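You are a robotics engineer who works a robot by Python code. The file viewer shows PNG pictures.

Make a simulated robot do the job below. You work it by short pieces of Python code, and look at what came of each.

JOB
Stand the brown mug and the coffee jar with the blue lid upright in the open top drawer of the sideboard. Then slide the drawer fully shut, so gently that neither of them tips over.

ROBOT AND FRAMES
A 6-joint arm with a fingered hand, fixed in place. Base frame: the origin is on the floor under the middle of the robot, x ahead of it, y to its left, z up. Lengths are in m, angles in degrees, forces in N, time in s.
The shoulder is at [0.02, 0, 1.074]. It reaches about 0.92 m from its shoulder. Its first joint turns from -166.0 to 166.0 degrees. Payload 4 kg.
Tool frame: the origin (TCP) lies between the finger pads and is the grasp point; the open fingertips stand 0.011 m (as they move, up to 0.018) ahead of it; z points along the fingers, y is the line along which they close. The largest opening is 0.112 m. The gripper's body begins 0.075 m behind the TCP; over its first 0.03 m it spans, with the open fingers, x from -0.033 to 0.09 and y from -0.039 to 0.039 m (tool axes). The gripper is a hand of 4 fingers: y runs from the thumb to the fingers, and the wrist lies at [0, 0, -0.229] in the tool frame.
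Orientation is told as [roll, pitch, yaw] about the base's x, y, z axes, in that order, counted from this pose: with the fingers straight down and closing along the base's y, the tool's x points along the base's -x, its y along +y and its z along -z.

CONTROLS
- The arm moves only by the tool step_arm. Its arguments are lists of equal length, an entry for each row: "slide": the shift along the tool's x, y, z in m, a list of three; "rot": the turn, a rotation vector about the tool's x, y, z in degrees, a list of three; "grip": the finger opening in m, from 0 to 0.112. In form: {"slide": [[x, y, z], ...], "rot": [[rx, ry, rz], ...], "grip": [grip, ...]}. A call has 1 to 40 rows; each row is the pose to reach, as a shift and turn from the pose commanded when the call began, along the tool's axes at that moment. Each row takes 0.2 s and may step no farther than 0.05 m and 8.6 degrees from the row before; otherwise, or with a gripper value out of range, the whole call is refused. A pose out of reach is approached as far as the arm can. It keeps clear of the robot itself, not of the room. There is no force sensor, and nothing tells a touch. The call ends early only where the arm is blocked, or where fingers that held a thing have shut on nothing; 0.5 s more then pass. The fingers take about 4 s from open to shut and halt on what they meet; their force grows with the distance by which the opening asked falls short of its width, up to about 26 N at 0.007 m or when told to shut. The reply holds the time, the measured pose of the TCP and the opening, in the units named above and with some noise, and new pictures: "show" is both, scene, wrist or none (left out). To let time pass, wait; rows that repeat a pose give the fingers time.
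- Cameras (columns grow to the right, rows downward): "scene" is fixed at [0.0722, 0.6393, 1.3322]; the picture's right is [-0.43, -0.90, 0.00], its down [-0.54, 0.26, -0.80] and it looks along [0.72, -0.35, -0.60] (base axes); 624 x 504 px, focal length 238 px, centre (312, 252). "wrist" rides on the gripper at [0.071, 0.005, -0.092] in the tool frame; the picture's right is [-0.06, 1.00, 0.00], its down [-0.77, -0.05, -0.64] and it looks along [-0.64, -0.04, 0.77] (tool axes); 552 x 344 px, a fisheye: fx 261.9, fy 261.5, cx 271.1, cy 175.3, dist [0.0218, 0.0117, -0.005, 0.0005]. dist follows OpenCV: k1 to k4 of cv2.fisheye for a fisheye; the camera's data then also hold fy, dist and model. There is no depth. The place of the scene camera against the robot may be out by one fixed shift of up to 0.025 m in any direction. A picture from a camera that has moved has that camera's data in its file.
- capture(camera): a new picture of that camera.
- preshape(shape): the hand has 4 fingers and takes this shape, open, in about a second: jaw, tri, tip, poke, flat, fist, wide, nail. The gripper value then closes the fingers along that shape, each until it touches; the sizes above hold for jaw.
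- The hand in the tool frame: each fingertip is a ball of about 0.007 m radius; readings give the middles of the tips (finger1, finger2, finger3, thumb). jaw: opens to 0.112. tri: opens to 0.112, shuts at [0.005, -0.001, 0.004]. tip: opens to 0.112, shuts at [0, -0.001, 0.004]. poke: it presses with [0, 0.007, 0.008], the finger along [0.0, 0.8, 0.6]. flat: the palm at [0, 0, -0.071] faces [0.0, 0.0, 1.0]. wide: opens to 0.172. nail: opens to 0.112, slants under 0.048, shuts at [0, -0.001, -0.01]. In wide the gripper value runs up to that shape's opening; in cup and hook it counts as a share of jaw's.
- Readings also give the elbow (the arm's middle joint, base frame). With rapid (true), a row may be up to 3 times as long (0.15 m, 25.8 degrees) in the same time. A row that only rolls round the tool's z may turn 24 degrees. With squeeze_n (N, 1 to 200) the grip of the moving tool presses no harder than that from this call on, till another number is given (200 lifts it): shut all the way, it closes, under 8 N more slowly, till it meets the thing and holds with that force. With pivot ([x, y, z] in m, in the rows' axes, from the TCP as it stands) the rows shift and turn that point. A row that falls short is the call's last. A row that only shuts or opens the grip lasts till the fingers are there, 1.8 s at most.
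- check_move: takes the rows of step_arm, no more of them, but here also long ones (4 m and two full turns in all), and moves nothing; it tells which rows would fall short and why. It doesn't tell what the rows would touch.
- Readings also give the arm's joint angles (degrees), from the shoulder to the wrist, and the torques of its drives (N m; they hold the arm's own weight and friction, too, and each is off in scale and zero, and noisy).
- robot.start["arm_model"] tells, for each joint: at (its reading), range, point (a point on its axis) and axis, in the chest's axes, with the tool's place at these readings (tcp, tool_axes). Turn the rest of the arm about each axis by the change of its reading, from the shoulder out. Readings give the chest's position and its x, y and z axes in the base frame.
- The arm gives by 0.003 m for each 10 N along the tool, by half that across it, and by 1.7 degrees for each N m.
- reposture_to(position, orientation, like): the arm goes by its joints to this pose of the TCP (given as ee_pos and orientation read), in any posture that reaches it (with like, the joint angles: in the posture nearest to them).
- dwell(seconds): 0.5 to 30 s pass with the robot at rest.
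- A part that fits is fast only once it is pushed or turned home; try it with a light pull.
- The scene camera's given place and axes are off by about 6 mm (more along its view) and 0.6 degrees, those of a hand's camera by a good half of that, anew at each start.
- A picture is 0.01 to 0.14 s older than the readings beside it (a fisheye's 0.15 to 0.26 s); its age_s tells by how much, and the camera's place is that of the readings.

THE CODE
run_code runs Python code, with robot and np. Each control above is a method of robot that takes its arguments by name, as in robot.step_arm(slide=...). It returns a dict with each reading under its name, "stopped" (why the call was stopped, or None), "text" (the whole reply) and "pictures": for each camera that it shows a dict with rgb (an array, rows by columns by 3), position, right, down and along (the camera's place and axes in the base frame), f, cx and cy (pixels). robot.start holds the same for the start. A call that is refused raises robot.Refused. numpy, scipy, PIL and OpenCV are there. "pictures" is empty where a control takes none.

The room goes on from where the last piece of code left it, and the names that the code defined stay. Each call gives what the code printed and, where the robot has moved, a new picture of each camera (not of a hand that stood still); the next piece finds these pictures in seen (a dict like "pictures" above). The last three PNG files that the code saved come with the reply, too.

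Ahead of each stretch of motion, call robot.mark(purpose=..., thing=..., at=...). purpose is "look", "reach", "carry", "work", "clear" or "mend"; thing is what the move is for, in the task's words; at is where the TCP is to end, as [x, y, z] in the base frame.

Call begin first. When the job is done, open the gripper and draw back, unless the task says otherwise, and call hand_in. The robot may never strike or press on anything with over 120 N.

Request:
begin()

```text
The code runs in /workdir/runs/start0.
time: 0.0
ee_pos: [0.3896, 0.1184, 1.0693]
orientation: [-0.1, 0.0, 0.0]
finger_gap: 0.1121
shape: jaw
fingertips: [[0.0196, 0.062, 0.0056], [-0.0004, 0.0626, 0.0049], [-0.0197, 0.0625, 0.0052], [0.0, -0.0632, 0.0034]]
joint angles: [-17.8, 12.7, 0.0, 113.2, 0.0, 54.1, -72.2]
joint torques: [0.36, -9.57, 0.08, -6.45, 0.07, -0.17, -0.08]
elbow: [0.1346, 0.0376, 1.4453]
chest position: [-0.0003, 0.0008, 1.0751]
chest axes: [[1.0, 0.0, 0.0], [0.0, 1.0, 0.0], [0.0, 0.0, 1.0]]
at 0 s; pictures: scene, wrist
```

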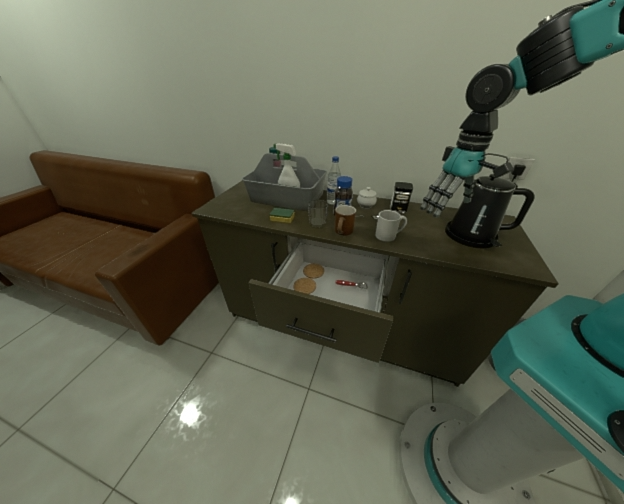

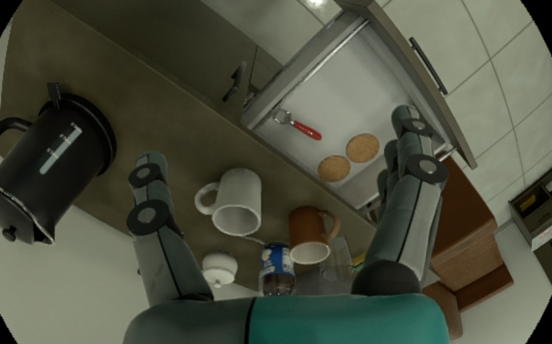

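```python
import cv2, json
from PIL import Image
S=robot.start
print(S.keys())
print(S['arm_model'])
for k,p in S['pictures'].items():
    print(k,{a:b for a,b in p.items() if a!='rgb'})
def crop(p,box,s,name):
    im=Image.fromarray(p['rgb'] if isinstance(p,dict) else p).crop(box); im=im.resize((im.width*s,im.height*s),Image.BICUBIC); im.save(name)
sc=S['pictures']['scene']; w0=S['pictures']['wrist']
crop(sc,(230,135,430,375),5,'a.png')
crop(w0,(0,0,552,344),3,'b.png')
```

```text
dict_keys(['stopped', 'text', 'time', 'ee_pos', 'orientation', 'finger_gap', 'shape', 'fingertips', 'joint angles', 'joint torques', 'elbow', 'chest position', 'chest axes', 'pictures', 'arm_model'])
{'at': [-17.82, 12.66, 0.0, 113.23, 0.0, 54.11, -72.18], 'range': [[-164.0, 164.0], [-84.0, 118.0], [0.0, 0.0], [2.0, 147.0], [-84.0, 84.0], [-115.0, 115.0], [-172.0, 172.0]], 'point': [[0.02, 0.0, -0.1647], [0.02, 0.0, 0.0], [0.0443, 0.0078, 0.1137], [0.1357, 0.0372, 0.3709], [0.3291, 0.0994, 0.2698], [0.389, 0.1186, 0.2243], [0.389, 0.1186, 0.1543]], 'axis': [[0.0, 0.0, -1.0], [-0.306, 0.952, 0.0], [0.0, 0.0, 0.0], [-0.306, 0.952, 0.0], [-0.5582, -0.1794, -0.8101], [-0.3061, 0.952, 0.0], [0.0, 0.0, -1.0]], 'slides': [False, False, False, False, False, False, False], 'tcp': [0.389, 0.1186, -0.0045], 'tool_axes': [[-1.0, 0.0, 0.0], [0.0, 1.0, 0.0], [0.0, 0.0, -1.0]]}
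scene {'position': array([0.0722, 0.6393, 1.3322]), 'right': array([-0.4317, -0.902 ,  0.    ]), 'down': array([-0.5421,  0.2595, -0.7992]), 'along': array([ 0.7209, -0.3451, -0.601 ]), 'f': 238.4, 'cx': 312.0, 'cy': 252.0, 'age_s': 0.041}
wrist {'position': array([0.3182, 0.1221, 1.1607]), 'right': array([0.0639, 0.998 , 0.0018]), 'down': array([ 0.7647, -0.05  ,  0.6424]), 'along': array([ 0.6412, -0.0396, -0.7664]), 'f': 261.9, 'cx': 271.1, 'cy': 175.3, 'fy': 261.5, 'dist': array([ 0.0218,  0.0117, -0.005 ,  0.0005]), 'model': 'fisheye', 'age_s': 0.182}
at 0 s; pictures: a.png, b.png
```

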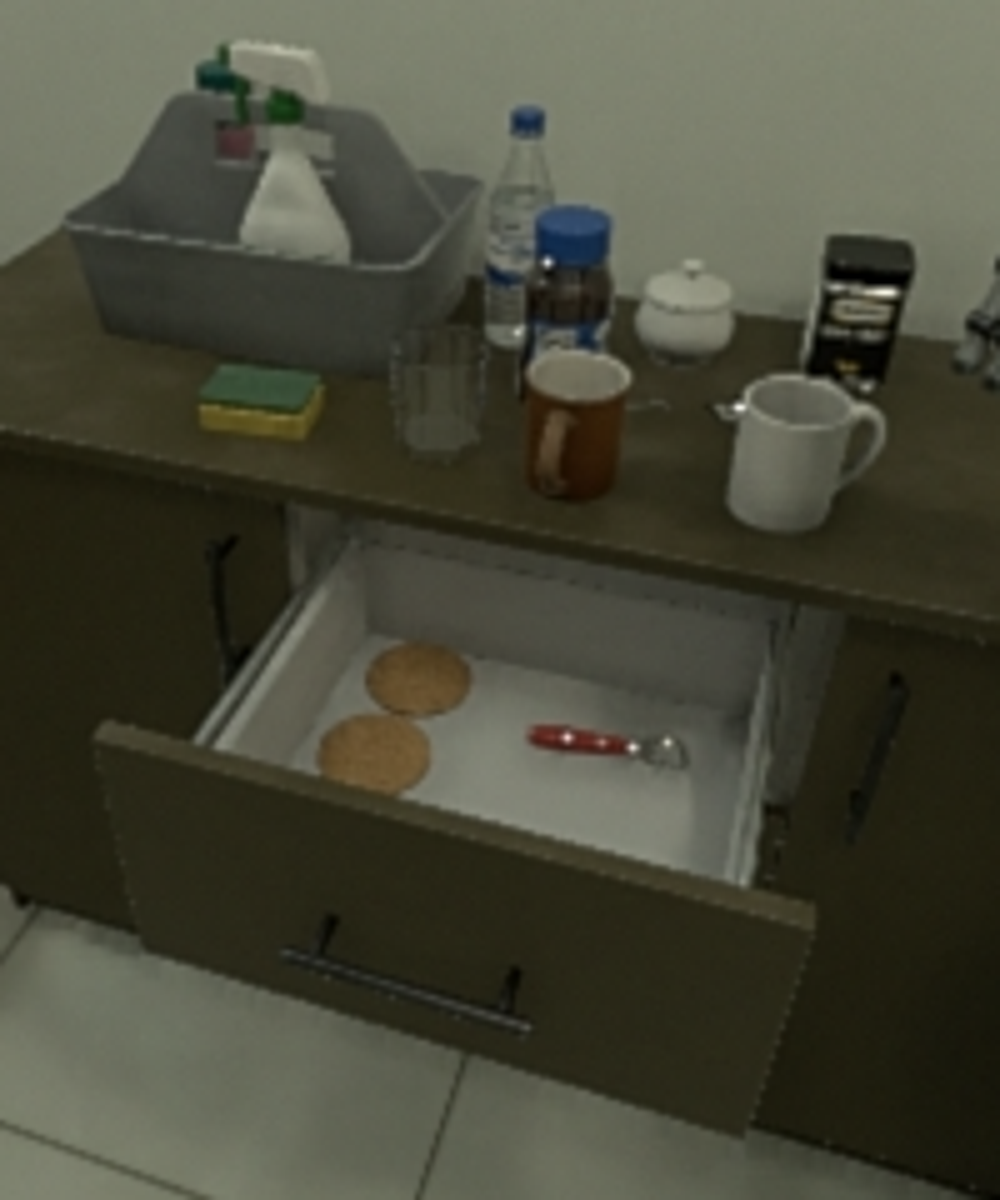

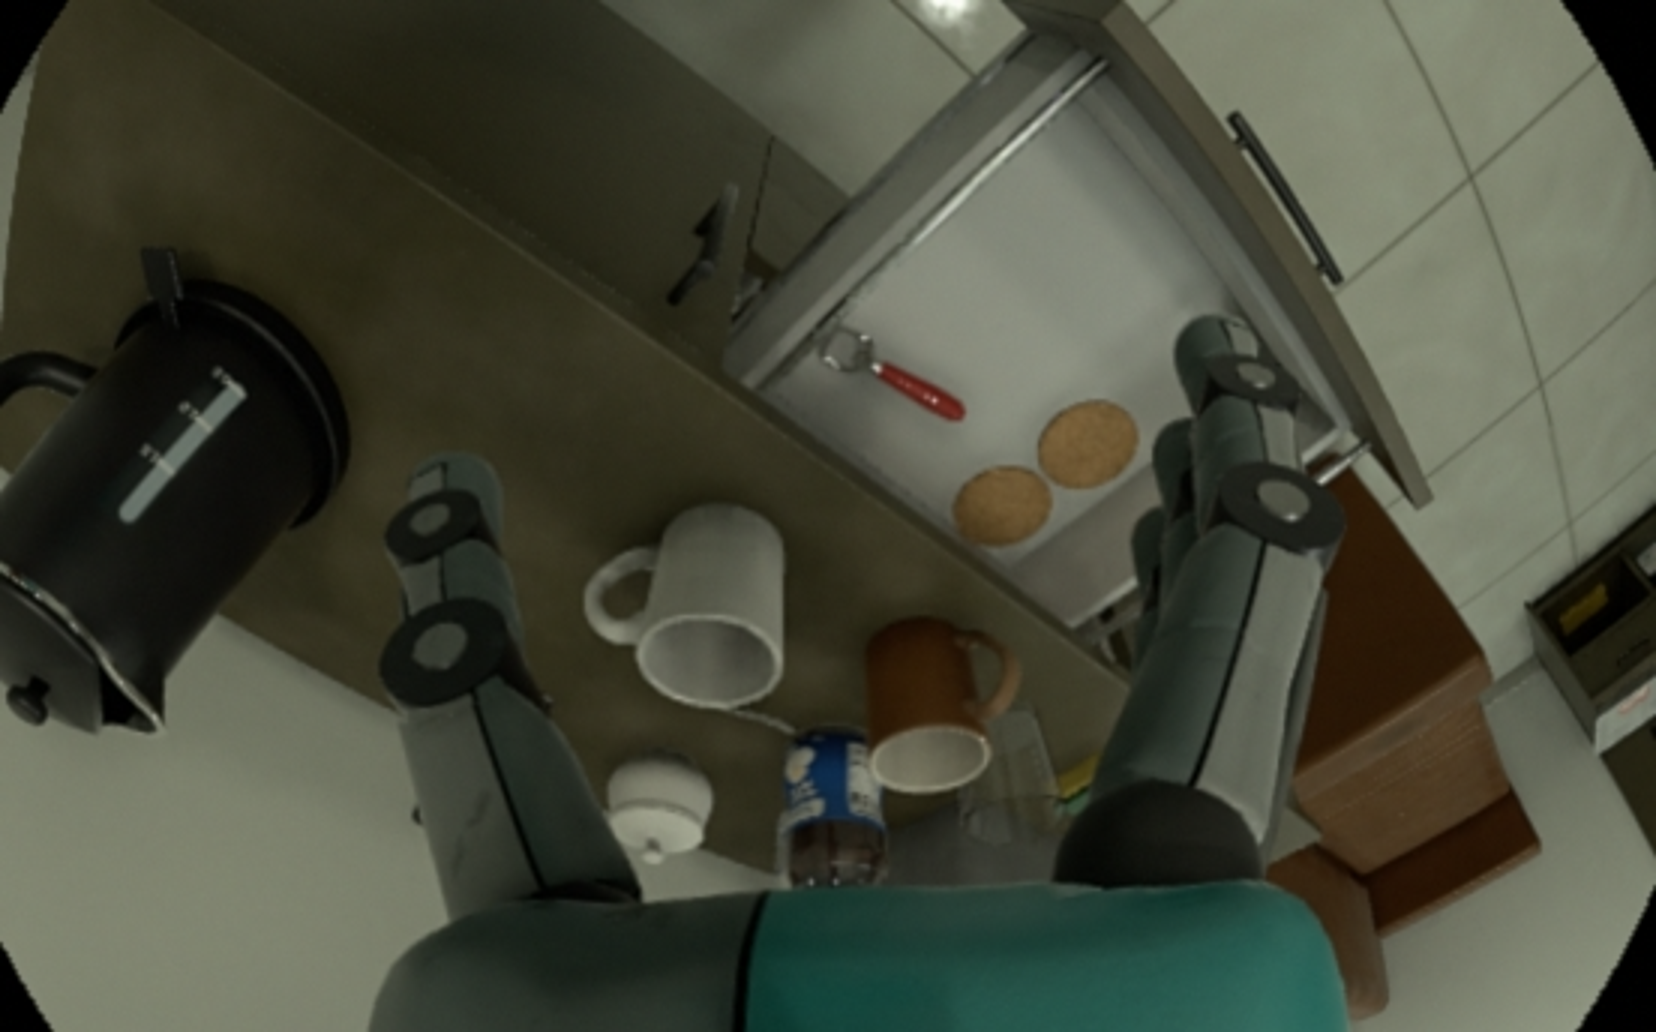

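```python
def avg(cam,n=8):
    ps=[robot.capture(camera=cam)['pictures'][cam] for _ in range(n)]
    p=dict(ps[-1]); p['rgb']=np.clip(np.mean([q['rgb'].astype(float) for q in ps],0),0,255).astype(np.uint8)
    for k in ['position','right','down','along']: p[k]=np.mean([q[k] for q in ps],0)
    return p
def ray(p,u,v):
    if p.get('model')=='fisheye':
        K=np.array([[p['f'],0,p['cx']],[0,p['fy'],p['cy']],[0,0,1]])
        x=(u-p['cx'])/p['f'];y=(v-p['cy'])/p['fy'];rd=np.hypot(x,y);th=rd;k=p['dist']
        for _ in range(30): th=rd/(1+k[0]*th**2+k[1]*th**4+k[2]*th**6+k[3]*th**8)
        d=np.array([x/max(rd,1e-9)*np.sin(th),y/max(rd,1e-9)*np.sin(th),np.cos(th)])
    else: d=np.array([(u-p['cx'])/p['f'],(v-p['cy'])/p['f'],1])
    d=d[0]*p['right']+d[1]*p['down']+d[2]*p['along']
    return np.array(p['position']),d/np.linalg.norm(d)
def proj(p,X):
    X=np.atleast_2d(X)-p['position']; x=X@p['right'];y=X@p['down'];z=X@p['along']
    if p.get('model')=='fisheye':
        r=np.hypot(x,y);th=np.arctan2(r,z);k=p['dist'];td=th*(1+k[0]*th**2+k[1]*th**4+k[2]*th**6+k[3]*th**8)
        return np.c_[p['cx']+p['f']*td*x/r,p['cy']+p['fy']*td*y/r]
    return np.c_[p['cx']+p['f']*x/z,p['cy']+p['f']*y/z]
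def tri(obs):
    A=np.zeros((3,3));b=np.zeros(3);R=[ray(*o) for o in obs]
    for o,d in R:
        M=np.eye(3)-np.outer(d,d);A+=M;b+=M@o
    X=np.linalg.solve(A,b)
    return X,[round(float(np.linalg.norm(np.cross(X-o,d))),4) for o,d in R]
def onz(p,u,v,z):
    o,d=ray(p,u,v);return o+d*(z-o[2])/d[2]
def view(p,box,s,name,gam=0.7,lines=[],grid=10):
    im=(255*(p['rgb']/255.)**gam).astype(np.uint8)
    x0,y0,x1,y1=box
    im=cv2.resize(im[y0:y1,x0:x1],None,fx=s,fy=s,interpolation=cv2.INTER_CUBIC)
    f=lambda u,v:(int(round((u-x0+.5)*s)),int(round((v-y0+.5)*s)))
    for u in range(-(-x0//grid)*grid,x1,grid):
        a=f(u,y0);cv2.line(im,(a[0],0),(a[0],8),(255,255,0),1);cv2.putText(im,str(u),(a[0]-12,20),0,.38,(255,255,0),1)
        for v in range(-(-y0//grid)*grid,y1,grid): cv2.circle(im,f(u,v),1,(255,255,0),-1)
    for v in range(-(-y0//grid)*grid,y1,grid):
        a=f(x0,v);cv2.putText(im,str(v),(2,a[1]+4),0,.38,(255,255,0),1)
    for L in lines:
        q=proj(p,np.array(L))
        pts=np.array([f(*a) for a in q],np.int32)
        if len(pts)==1: cv2.circle(im,tuple(int(a) for a in pts[0]),3,(255,0,0),1)
        else: cv2.polylines(im,[pts],False,(255,0,0),1,cv2.LINE_AA)
    Image.fromarray(im).save(name)
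sc=avg('scene');w0=avg('wrist')
view(sc,(295,150,415,250),10,'a.png')
view(sc,(240,225,410,370),7,'b.png')
view(w0,(180,110,400,310),6,'c.png')
```

```text
at 0 s; pictures: a.png, b.png, c.png
```

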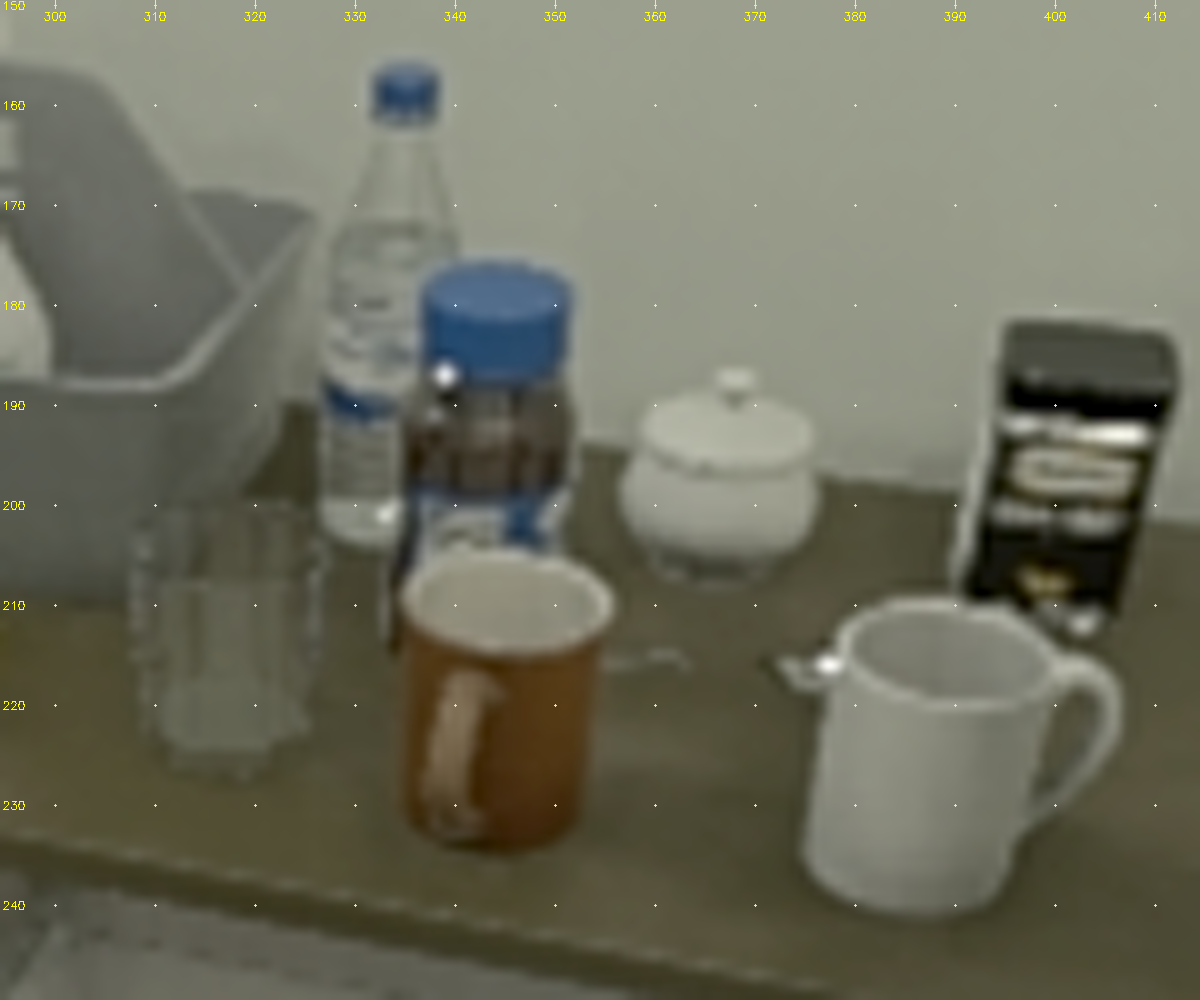

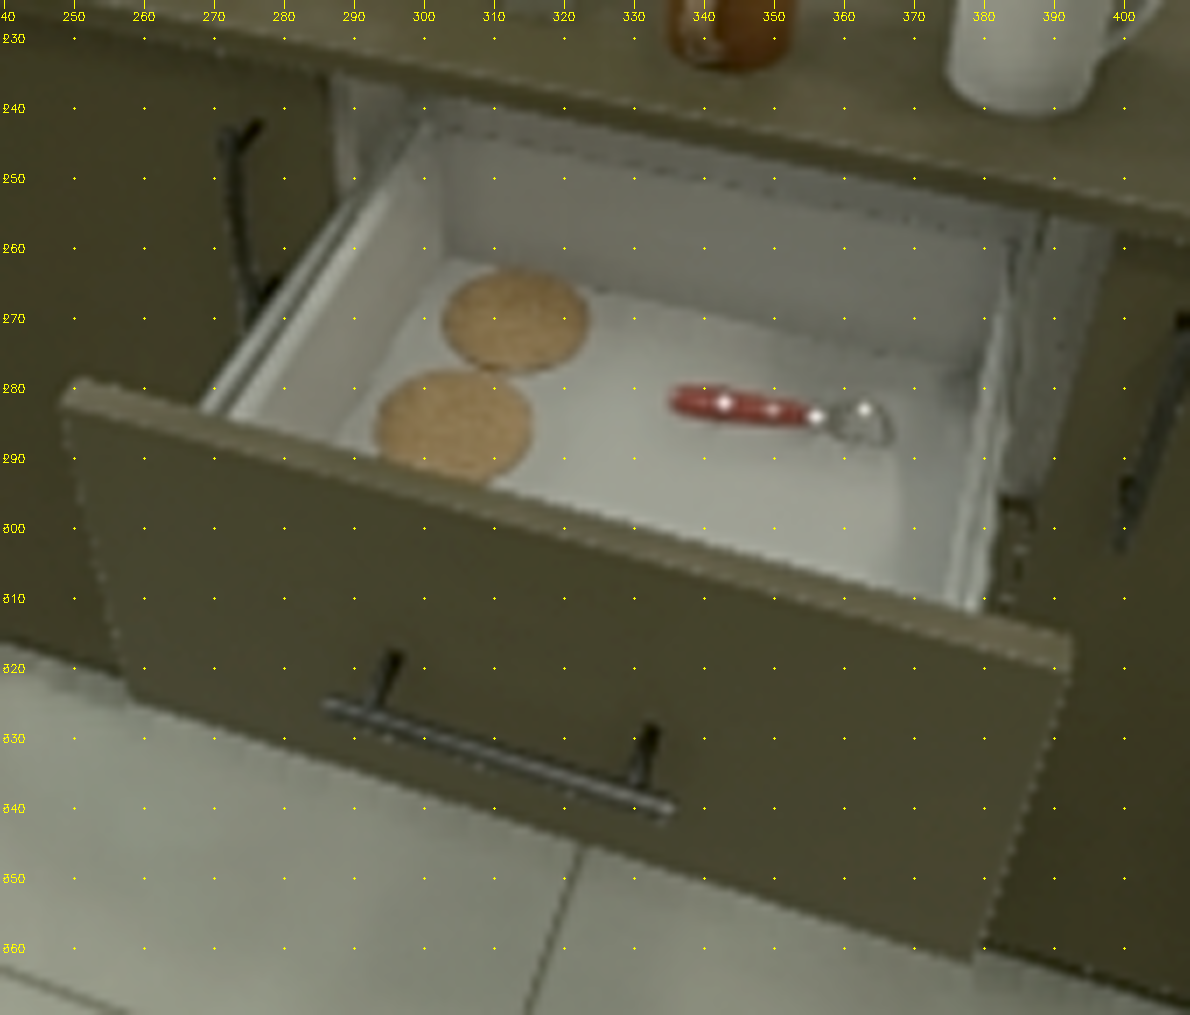

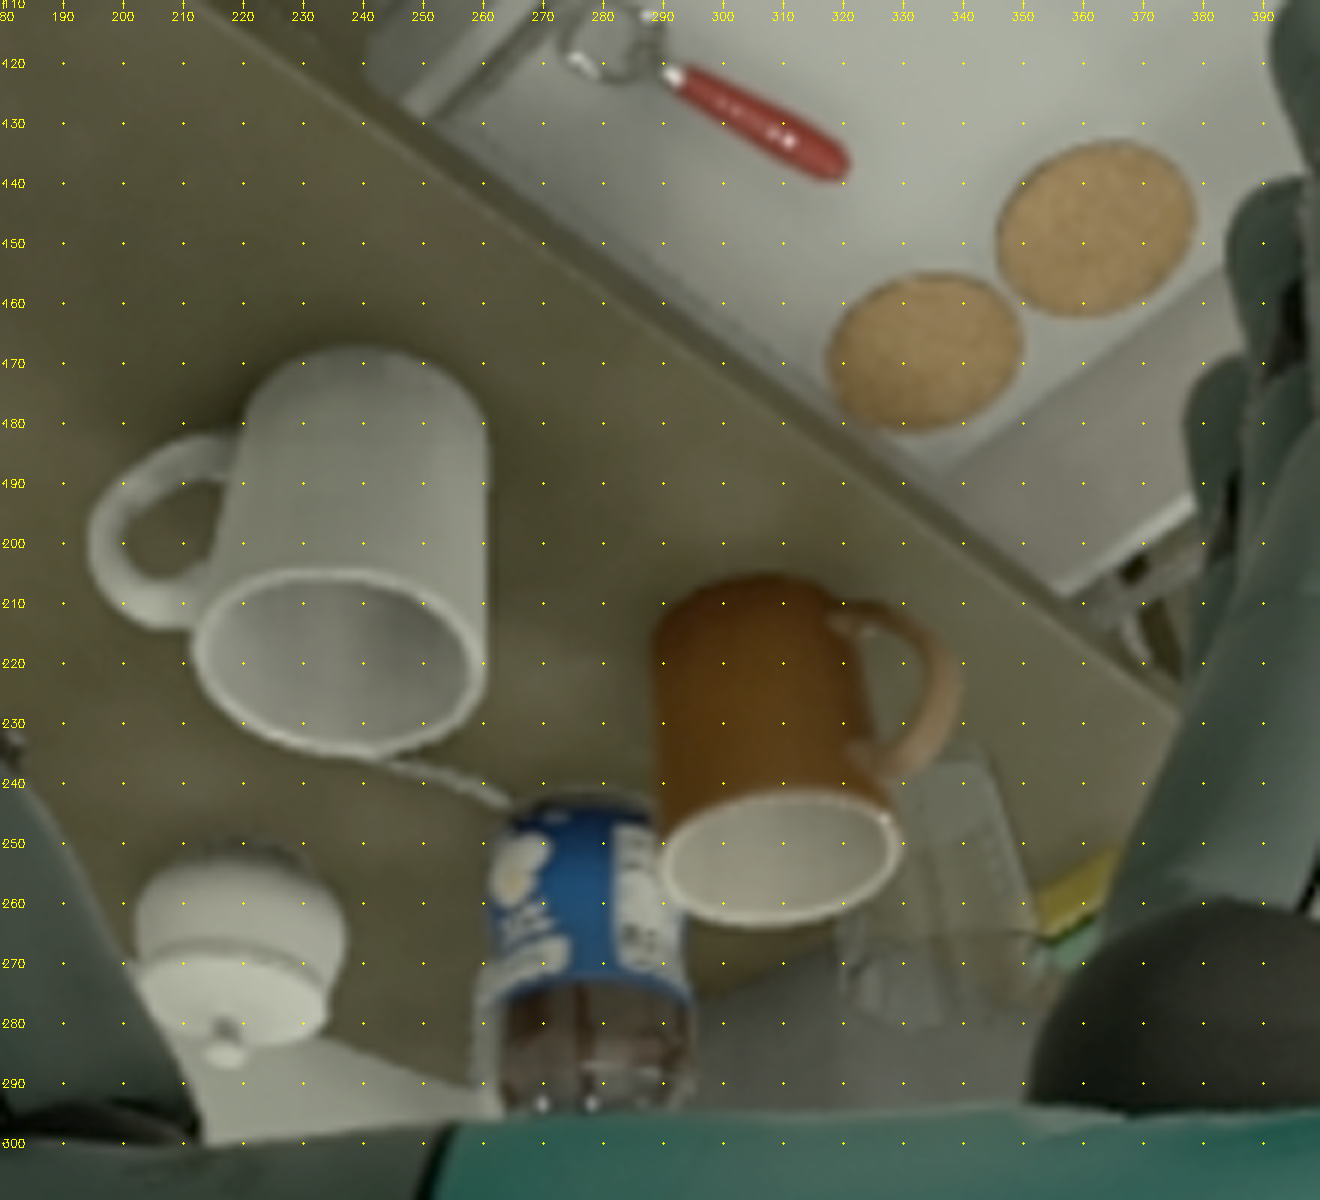

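```python
P={'bmug':((345.3,209.6),(309.3,252.3)),'wmug':((389.2,214.8),(235.7,219.6)),'c1':((313.1,270.2),(333.7,168.1)),'c2':((304.2,285.8),(362.1,147.6)),
'redend':((335,281.6),(321,137.5)),'redneck':((355.5,283.8),(293,122.5)),'sugar':((368,187.3),(217,285)),
'hL':((285.5,325),(445.5,93.5)),'hR':((335.8,340.3),(410.3,37.5)),'fL':((248,281.8),(477.5,165))}
for k,(a,b) in P.items(): print(k,*tri([(sc,*a),(w0,*b)]))
view(sc,(400,110,540,240),8,'a.png')
view(w0,(320,0,500,180),6,'b.png')
view(sc,(380,280,624,504),5,'c.png',grid=20)
```

```text
bmug [0.75090688 0.16872309 0.90131159] [0.0167, 0.0167]
wmug [0.63853609 0.04937618 0.90704787] [0.0165, 0.0165]
c1 [0.79769384 0.2760521  0.59791333] [0.0186, 0.0186]
c2 [0.73037588 0.35152987 0.5941603 ] [0.0165, 0.0165]
redend [0.67958879 0.23019132 0.61431196] [0.0157, 0.0157]
redneck [0.62985131 0.16019841 0.61811642] [0.0144, 0.0144]
sugar [ 0.90147993 -0.04593633  0.89528596] [0.0191, 0.0191]
hL [0.52688198 0.5084159  0.6731338 ] [0.0128, 0.0128]
hR [0.40810104 0.389432   0.67789219] [0.0114, 0.0114]
fL [0.65289982 0.58314375 0.78329214] [0.0147, 0.0147]
at 0 s; pictures: a.png, b.png, c.png
```

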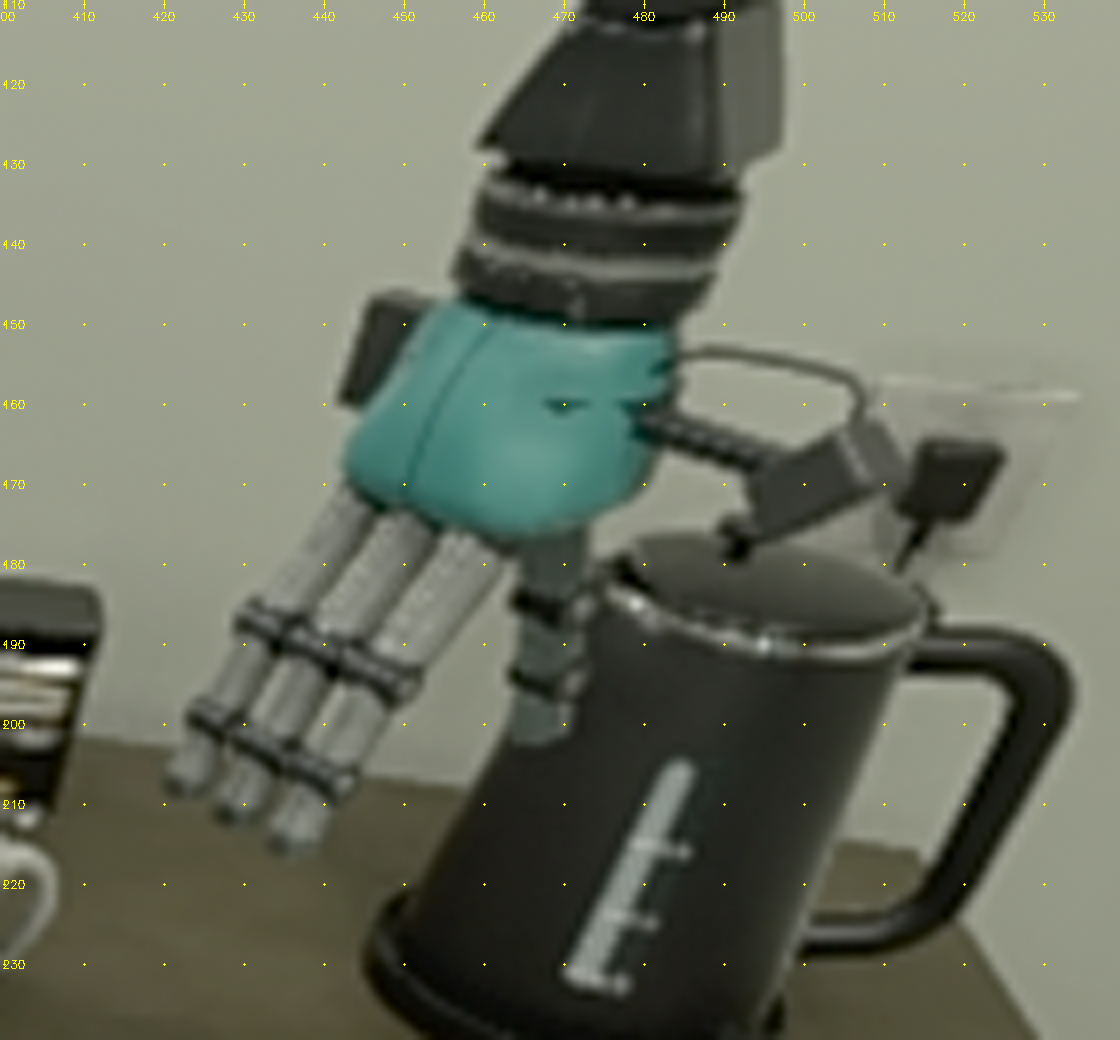

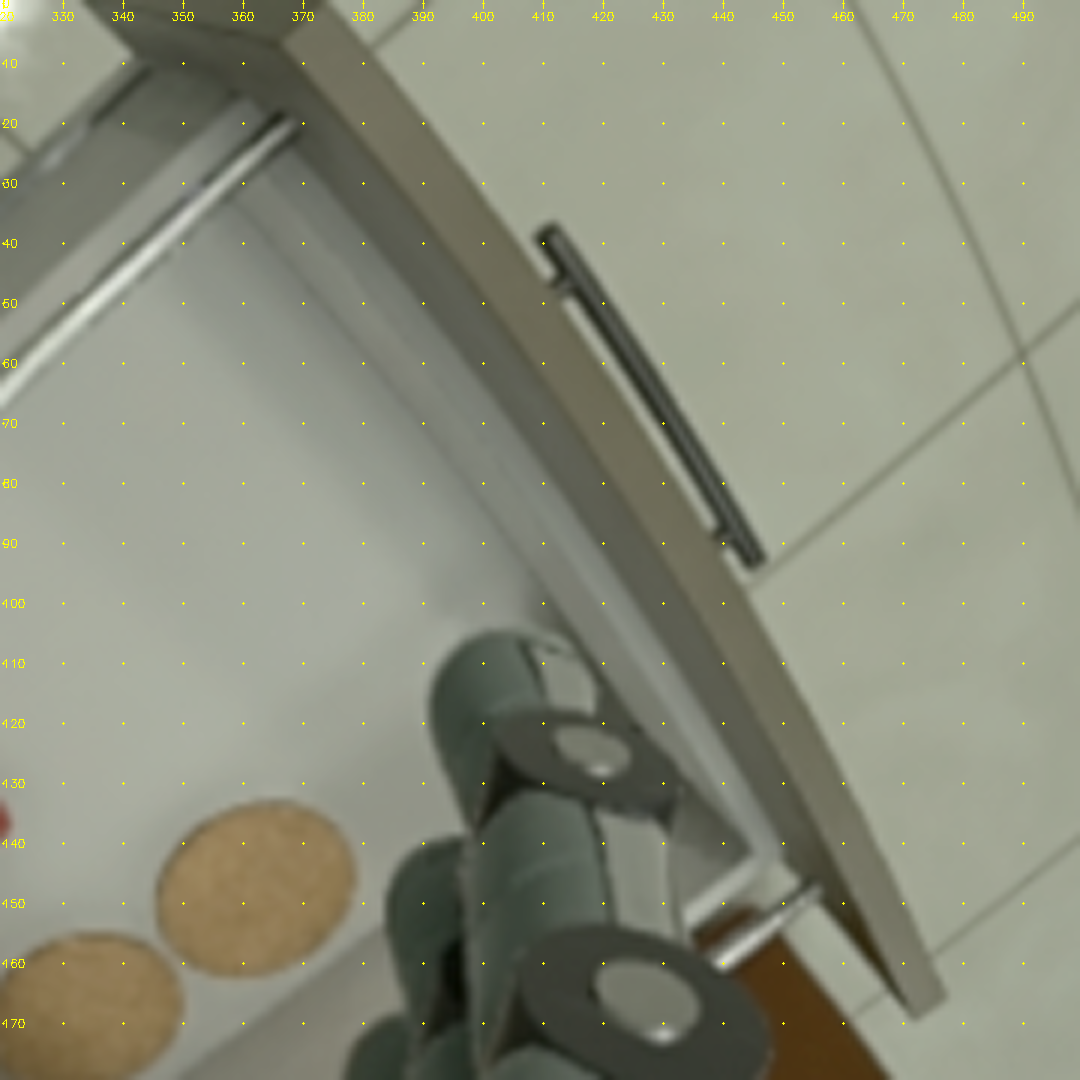

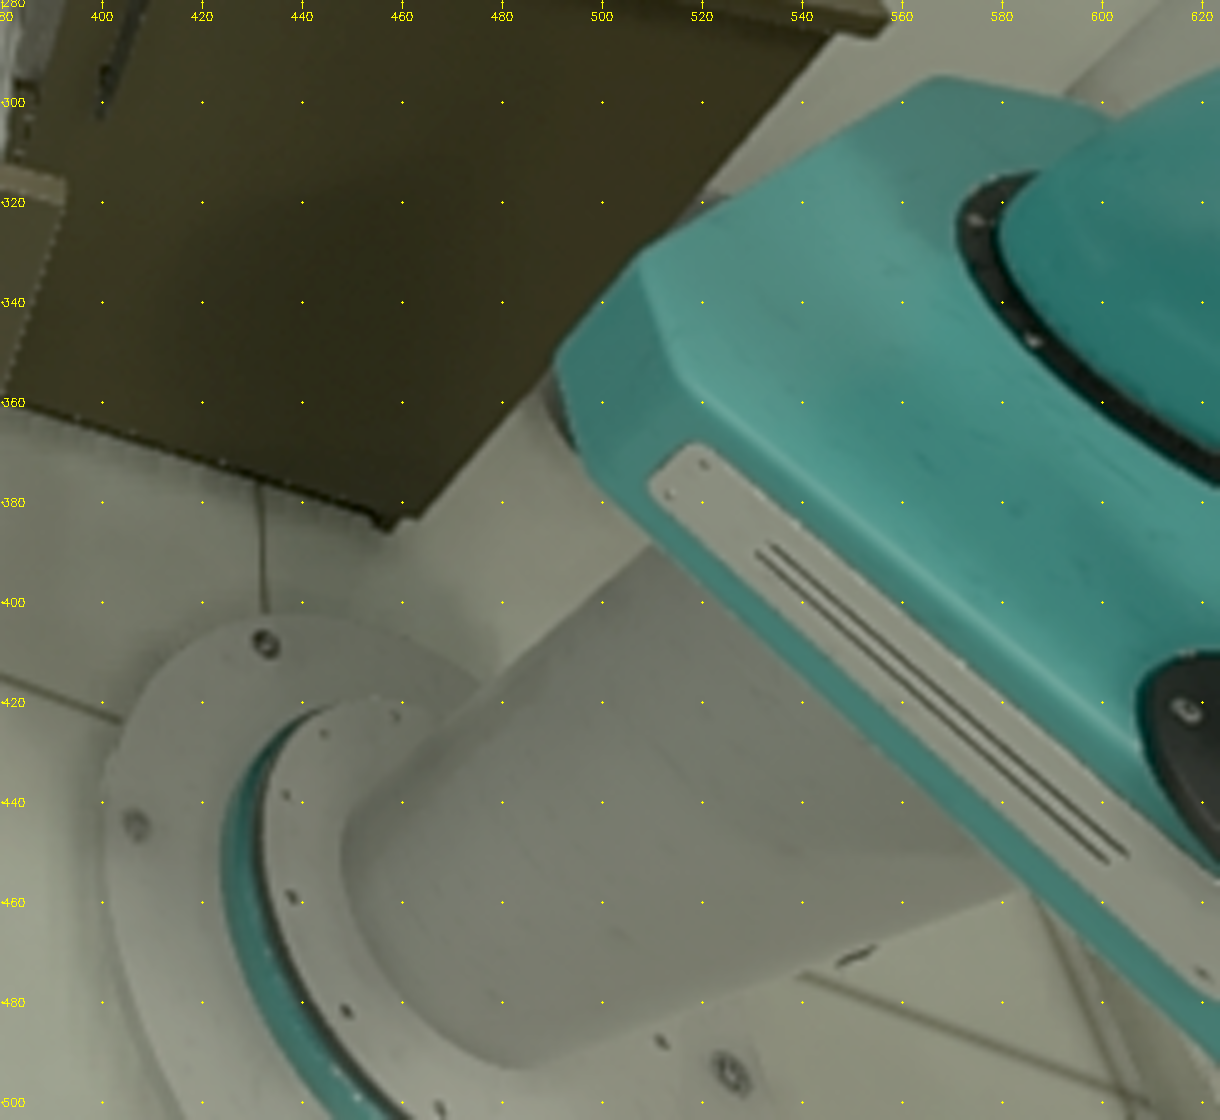

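```python
from scipy.spatial.transform import Rotation as Rot, Slerp
from scipy.optimize import least_squares
np.set_printoptions(precision=4,suppress=True)
R0=np.diag([-1.,1,-1])
def Rof(o): return Rot.from_euler('xyz',o,degrees=True).as_matrix()@R0
def oof(R): return Rot.from_matrix(R@R0.T).as_euler('xyz',degrees=True)
p_start=np.array([0.389,0.1186,1.0695])
tipsJ=np.array([[0.019,0.063,0.004],[0,0.063,0.004],[-0.019,0.063,0.004],[0,-0.064,0.003]])
T0=p_start+tipsJ@R0.T
print(proj(sc,T0));print(proj(w0,T0))
print(w0['position'],w0['along'])
view(w0,(100,100,460,240),4,'a.png',lines=[[t] for t in T0])
view(sc,(170,280,480,504),4,'b.png',grid=20)
view(w0,(180,0,360,130),7,'c.png')
```

```text
[[439.1733 221.9994]
 [432.4093 218.259 ]
 [425.976  214.7014]
 [469.8848 207.0885]]
[[412.2511 120.0255]
 [403.2486 154.6164]
 [394.5365 183.9126]
 [144.0105 169.2617]]
[0.3182 0.1221 1.1607] [ 0.6412 -0.0396 -0.7664]
at 0 s; pictures: a.png, b.png, c.png
```

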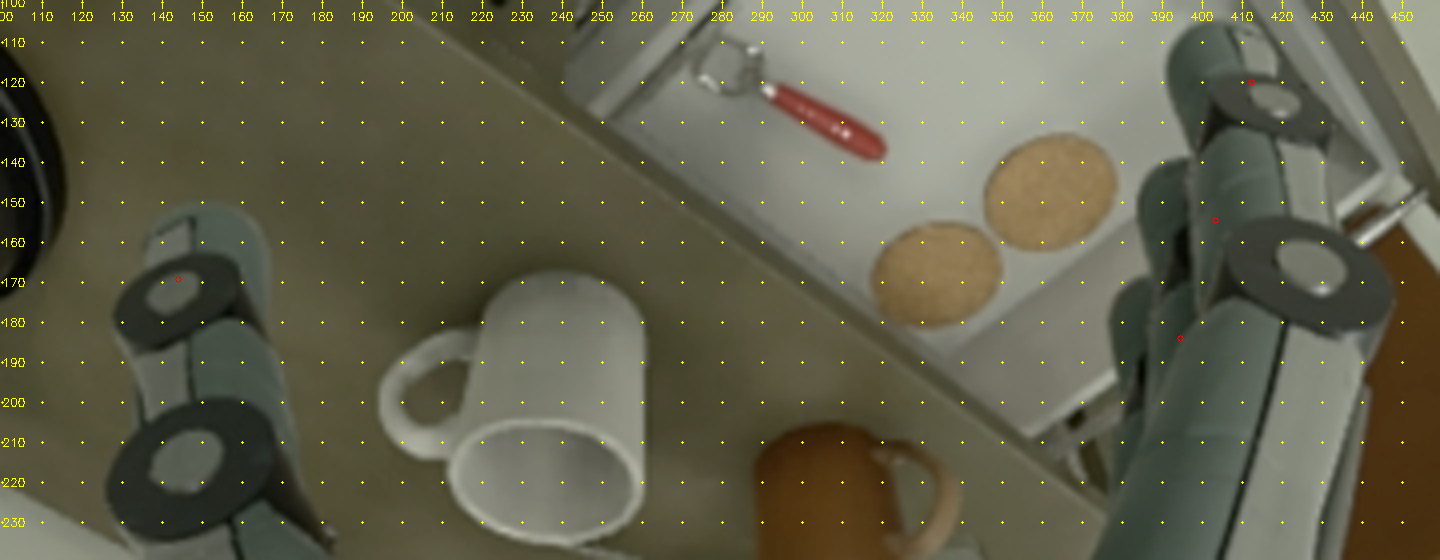

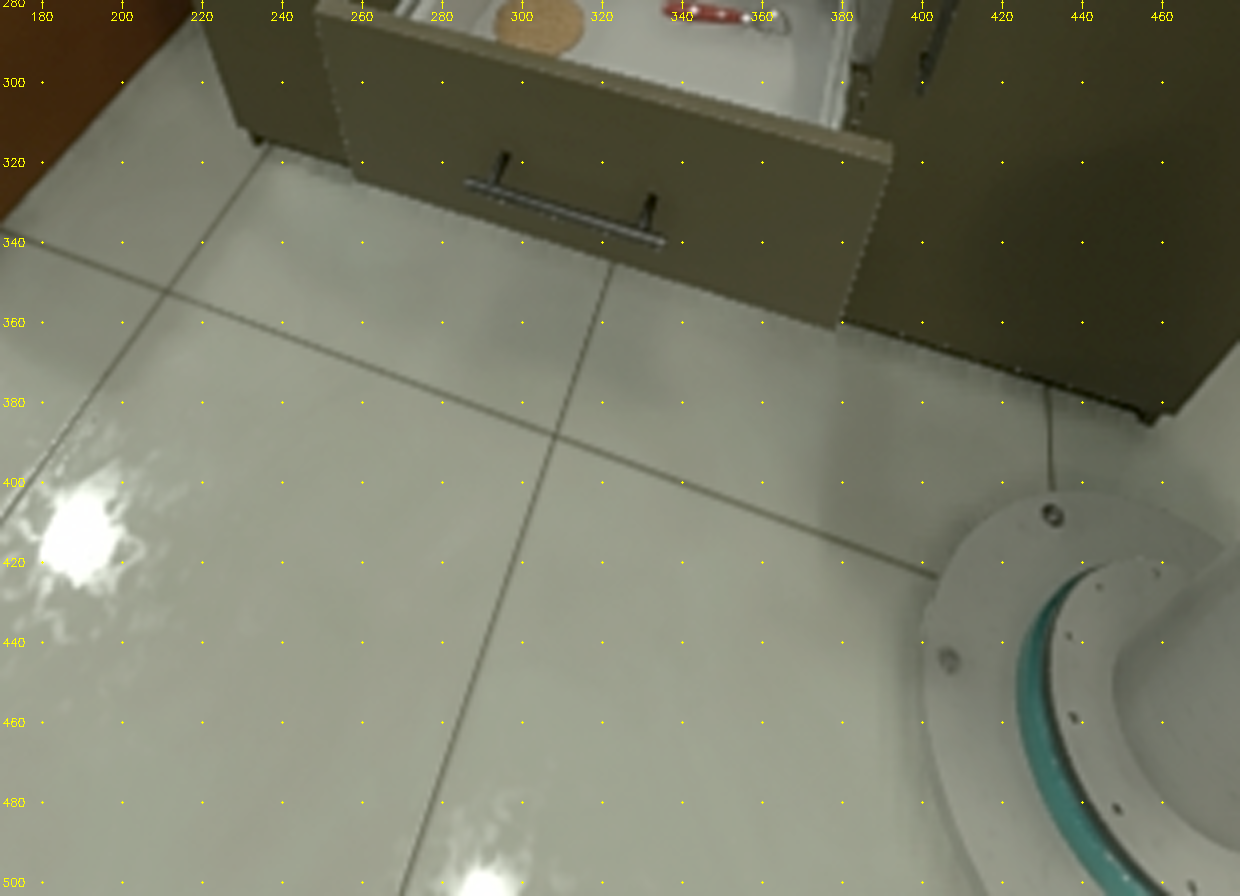

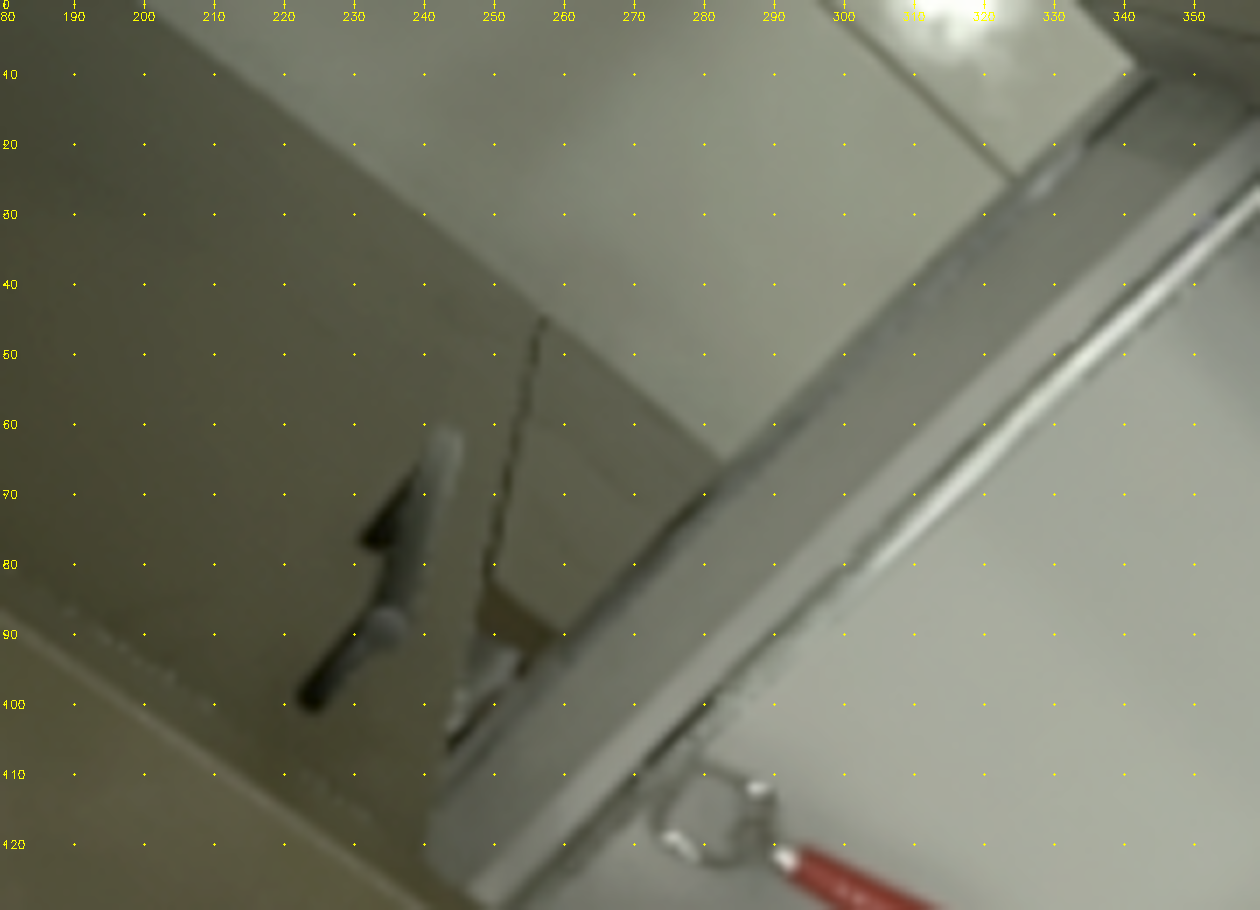

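```python
def corr(p,c):
    # c: 3 shift (camera axes), 3 rotvec (camera axes, rad)
    M=np.c_[p['right'],p['down'],p['along']]; U,_,V=np.linalg.svd(M);M=U@V
    q=dict(p);q['position']=p['position']+M@c[:3];M=M@Rot.from_rotvec(c[3:6]).as_matrix()
    q['right'],q['down'],q['along']=M.T;return q
V={'s':sc,'w0':w0}
OBS={k:{'s':a,'w0':b} for k,(a,b) in P.items()}
OBS['tile']={'s':(211,352.5),'w0':(489.8,58.4)}
OBS['fLi']={'s':(250.3,278.3),'w0':(472,169.6)}
OBS['fRi']={'s':(392.5,315.3),'w0':(366,6.5)}
KN=[('s',T0[0],(436.5,213.2),.7),('s',T0[1],(429.3,209.5),.7),('s',T0[2],(422.9,206.2),.7),('s',T0[3],(466.7,199.6),.7),
    ('w0',T0[0],(406,119.5),2),('w0',T0[3],(151,166),2),('w0',T0[1],(397.5,153),2),('w0',T0[2],(389.5,181.5),2)]
ZF={'tile':0}
SAMEZ=[('c1','c2'),('hL','hR'),('fL','fLi'),('fLi','fRi')]
def BA():
    keys=list(OBS)
    X0=[tri([(V[v],*uv) for v,uv in OBS[k].items()])[0] for k in keys]
    def cams(x): return {v:corr(V[v],x[:6] if v[0]=='s' else x[6:12]) for v in V}
    def res(x):
        C=cams(x);X=dict(zip(keys,x[12:].reshape(-1,3)));r=[]
        for k in keys:
            for v,uv in OBS[k].items(): r+=list((proj(C[v],X[k])[0]-uv)/(0.5 if v[0]=='s' else .8))
        for v,Y,uv,s in KN: r+=list((proj(C[v],Y)[0]-uv)/s)
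        for k,z in ZF.items(): r.append((X[k][2]-z)/.001)
        for a,b in SAMEZ: r.append((X[a][2]-X[b][2])/.001)
        r+=list(x[:3]/.015)+list(x[3:6]/np.radians(.5))+list(x[6:9]/[.003,.003,.005])+list(x[9:12]/np.radians(.35))
        return np.array(r)
    s=least_squares(res,np.r_[np.zeros(12),np.ravel(X0)],loss='soft_l1',f_scale=1.5)
    x=s.x;print('cost',s.cost,'scene',x[:3],np.degrees(x[3:6]),'wrist',x[6:9],np.degrees(x[9:12]))
    C=cams(x);X=dict(zip(keys,x[12:].reshape(-1,3)))
    sd=np.sqrt(np.diag(np.linalg.inv(s.jac.T@s.jac)))[12:].reshape(-1,3)
    for k,e in zip(keys,sd): print(k,X[k],e,{v:np.round(proj(C[v],X[k])[0]-uv,1).tolist() for v,uv in OBS[k].items()})
    print([np.round(proj(C[v],Y)[0]-uv,1).tolist() for v,Y,uv,s in KN])
    return x[:6],x[6:12],C,X
cs,cw,C,X=BA()
```

```text
cost 260.5241628519694 scene [-0.0026  0.0097 -0.0675] [-1.679  -1.9347  0.3924] wrist [-0.0005 -0.0005 -0.0078] [-0.9673 -0.1486 -0.0787]
bmug [0.7994 0.1725 0.8639] [0.0185 0.0036 0.0104] {'s': [0.0, 0.1], 'w0': [0.0, 0.1]}
wmug [0.6816 0.0325 0.8613] [0.015  0.0044 0.0111] {'s': [0.1, 0.3], 'w0': [0.0, 0.4]}
c1 [0.8784 0.2976 0.4929] [0.0265 0.0093 0.0272] {'s': [0.1, 0.2], 'w0': [0.1, 0.3]}
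c2 [0.7956 0.385  0.4929] [0.0227 0.0119 0.0272] {'s': [-0.0, 0.0], 'w0': [-0.1, -0.0]}
redend [0.7385 0.2427 0.5125] [0.02   0.0066 0.0259] {'s': [-0.0, -0.1], 'w0': [-0.0, -0.1]}
redneck [0.6832 0.1596 0.5118] [0.018  0.0044 0.0261] {'s': [-0.1, -0.1], 'w0': [-0.1, -0.3]}
sugar [ 0.9858 -0.0747  0.8472] [0.0341 0.0108 0.0159] {'s': [-0.0, -0.6], 'w0': [0.1, -0.9]}
hL [0.548  0.5594 0.6016] [0.0104 0.0158 0.0192] {'s': [-0.0, -0.5], 'w0': [0.4, -0.7]}
hR [0.413  0.423  0.6018] [0.0063 0.0104 0.0191] {'s': [-0.7, -0.2], 'w0': [-0.8, -1.0]}
fL [0.6895 0.6421 0.7334] [0.015  0.019  0.0139] {'s': [0.3, 0.1], 'w0': [0.9, 0.9]}
tile [0.962  0.9524 0.0002] [0.0179 0.0333 0.001 ] {'s': [-0.1, 1.4], 'w0': [-61.8, 60.4]}
fLi [0.704  0.63   0.7337] [0.0155 0.0187 0.0139] {'s': [0.4, 0.1], 'w0': [1.1, 0.8]}
fRi [0.3444 0.2668 0.7345] [0.0039 0.0051 0.0138] {'s': [-1.7, 0.3], 'w0': [-1.3, -0.3]}
[[-0.3, -0.2], [1.0, 0.1], [1.8, 0.3], [-0.4, -0.7], [0.0, 0.9], [1.3, 0.3], [0.2, -0.2], [0.3, -1.1]]
at 0 s; pictures: none, as the robot has not moved
```

```python
print(onz(w0,489.8,58.4,0),onz(sc,211,352.5,0),onz(sc,308.5,388.5,0))
print(proj(sc,onz(w0,489.8,58.4,0)))
del OBS['tile'];ZF={}
cs,cw,C,X=BA()
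view(sc,(0,340,240,504),5,'a.png',grid=20)
```

```text
[0.5544 1.2749 0.    ] [1.0313 0.8473 0.    ] [ 0.5968  0.4087 -0.    ]
[[111.4251 500.5104]]
cost 5.457437054651966 scene [0.0036 0.0121 0.0006] [-0.7998  0.364   0.0169] wrist [-0.0006  0.0007 -0.0069] [-0.458   0.0606 -0.0927]
bmug [0.7413 0.1684 0.8957] [0.0073 0.0024 0.0045] {'s': [0.0, 0.0], 'w0': [0.0, 0.1]}
wmug [0.6364 0.0448 0.8951] [0.0061 0.0028 0.0049] {'s': [0.1, 0.3], 'w0': [0.0, 0.4]}
c1 [0.796  0.2755 0.5824] [0.01   0.0042 0.01  ] {'s': [0.0, 0.2], 'w0': [-0.1, 0.3]}
c2 [0.7253 0.3524 0.5823] [0.0087 0.0048 0.01  ] {'s': [0.1, -0.1], 'w0': [0.1, -0.0]}
redend [0.6779 0.2292 0.5969] [0.0079 0.0034 0.01  ] {'s': [-0.1, -0.1], 'w0': [-0.0, -0.2]}
redneck [0.63   0.157  0.5963] [0.0072 0.0031 0.0101] {'s': [-0.2, -0.2], 'w0': [-0.1, -0.4]}
sugar [ 0.8841 -0.0429  0.8926] [0.0129 0.0058 0.0067] {'s': [0.0, 0.1], 'w0': [-0.0, 0.2]}
hL [0.5186 0.5112 0.6651] [0.0049 0.0061 0.0074] {'s': [-0.0, -0.1], 'w0': [0.0, -0.2]}
hR [0.4002 0.3929 0.6651] [0.0034 0.0043 0.0074] {'s': [-0.0, 0.1], 'w0': [-0.1, 0.1]}
fL [0.6432 0.5836 0.7788] [0.0063 0.0072 0.0054] {'s': [0.0, 0.1], 'w0': [0.0, 0.1]}
fLi [0.6563 0.5727 0.7788] [0.0064 0.007  0.0053] {'s': [0.1, -0.1], 'w0': [0.2, 0.1]}
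fRi [0.3396 0.255  0.779 ] [0.0022 0.0022 0.0052] {'s': [0.1, 0.2], 'w0': [-0.0, 0.2]}
[[-0.5, 0.0], [0.0, 0.1], [0.1, -0.0], [0.2, -0.8], [-0.1, 0.3], [-0.3, 0.1], [0.1, -0.4], [0.1, -1.0]]
at 0 s; pictures: a.png
```

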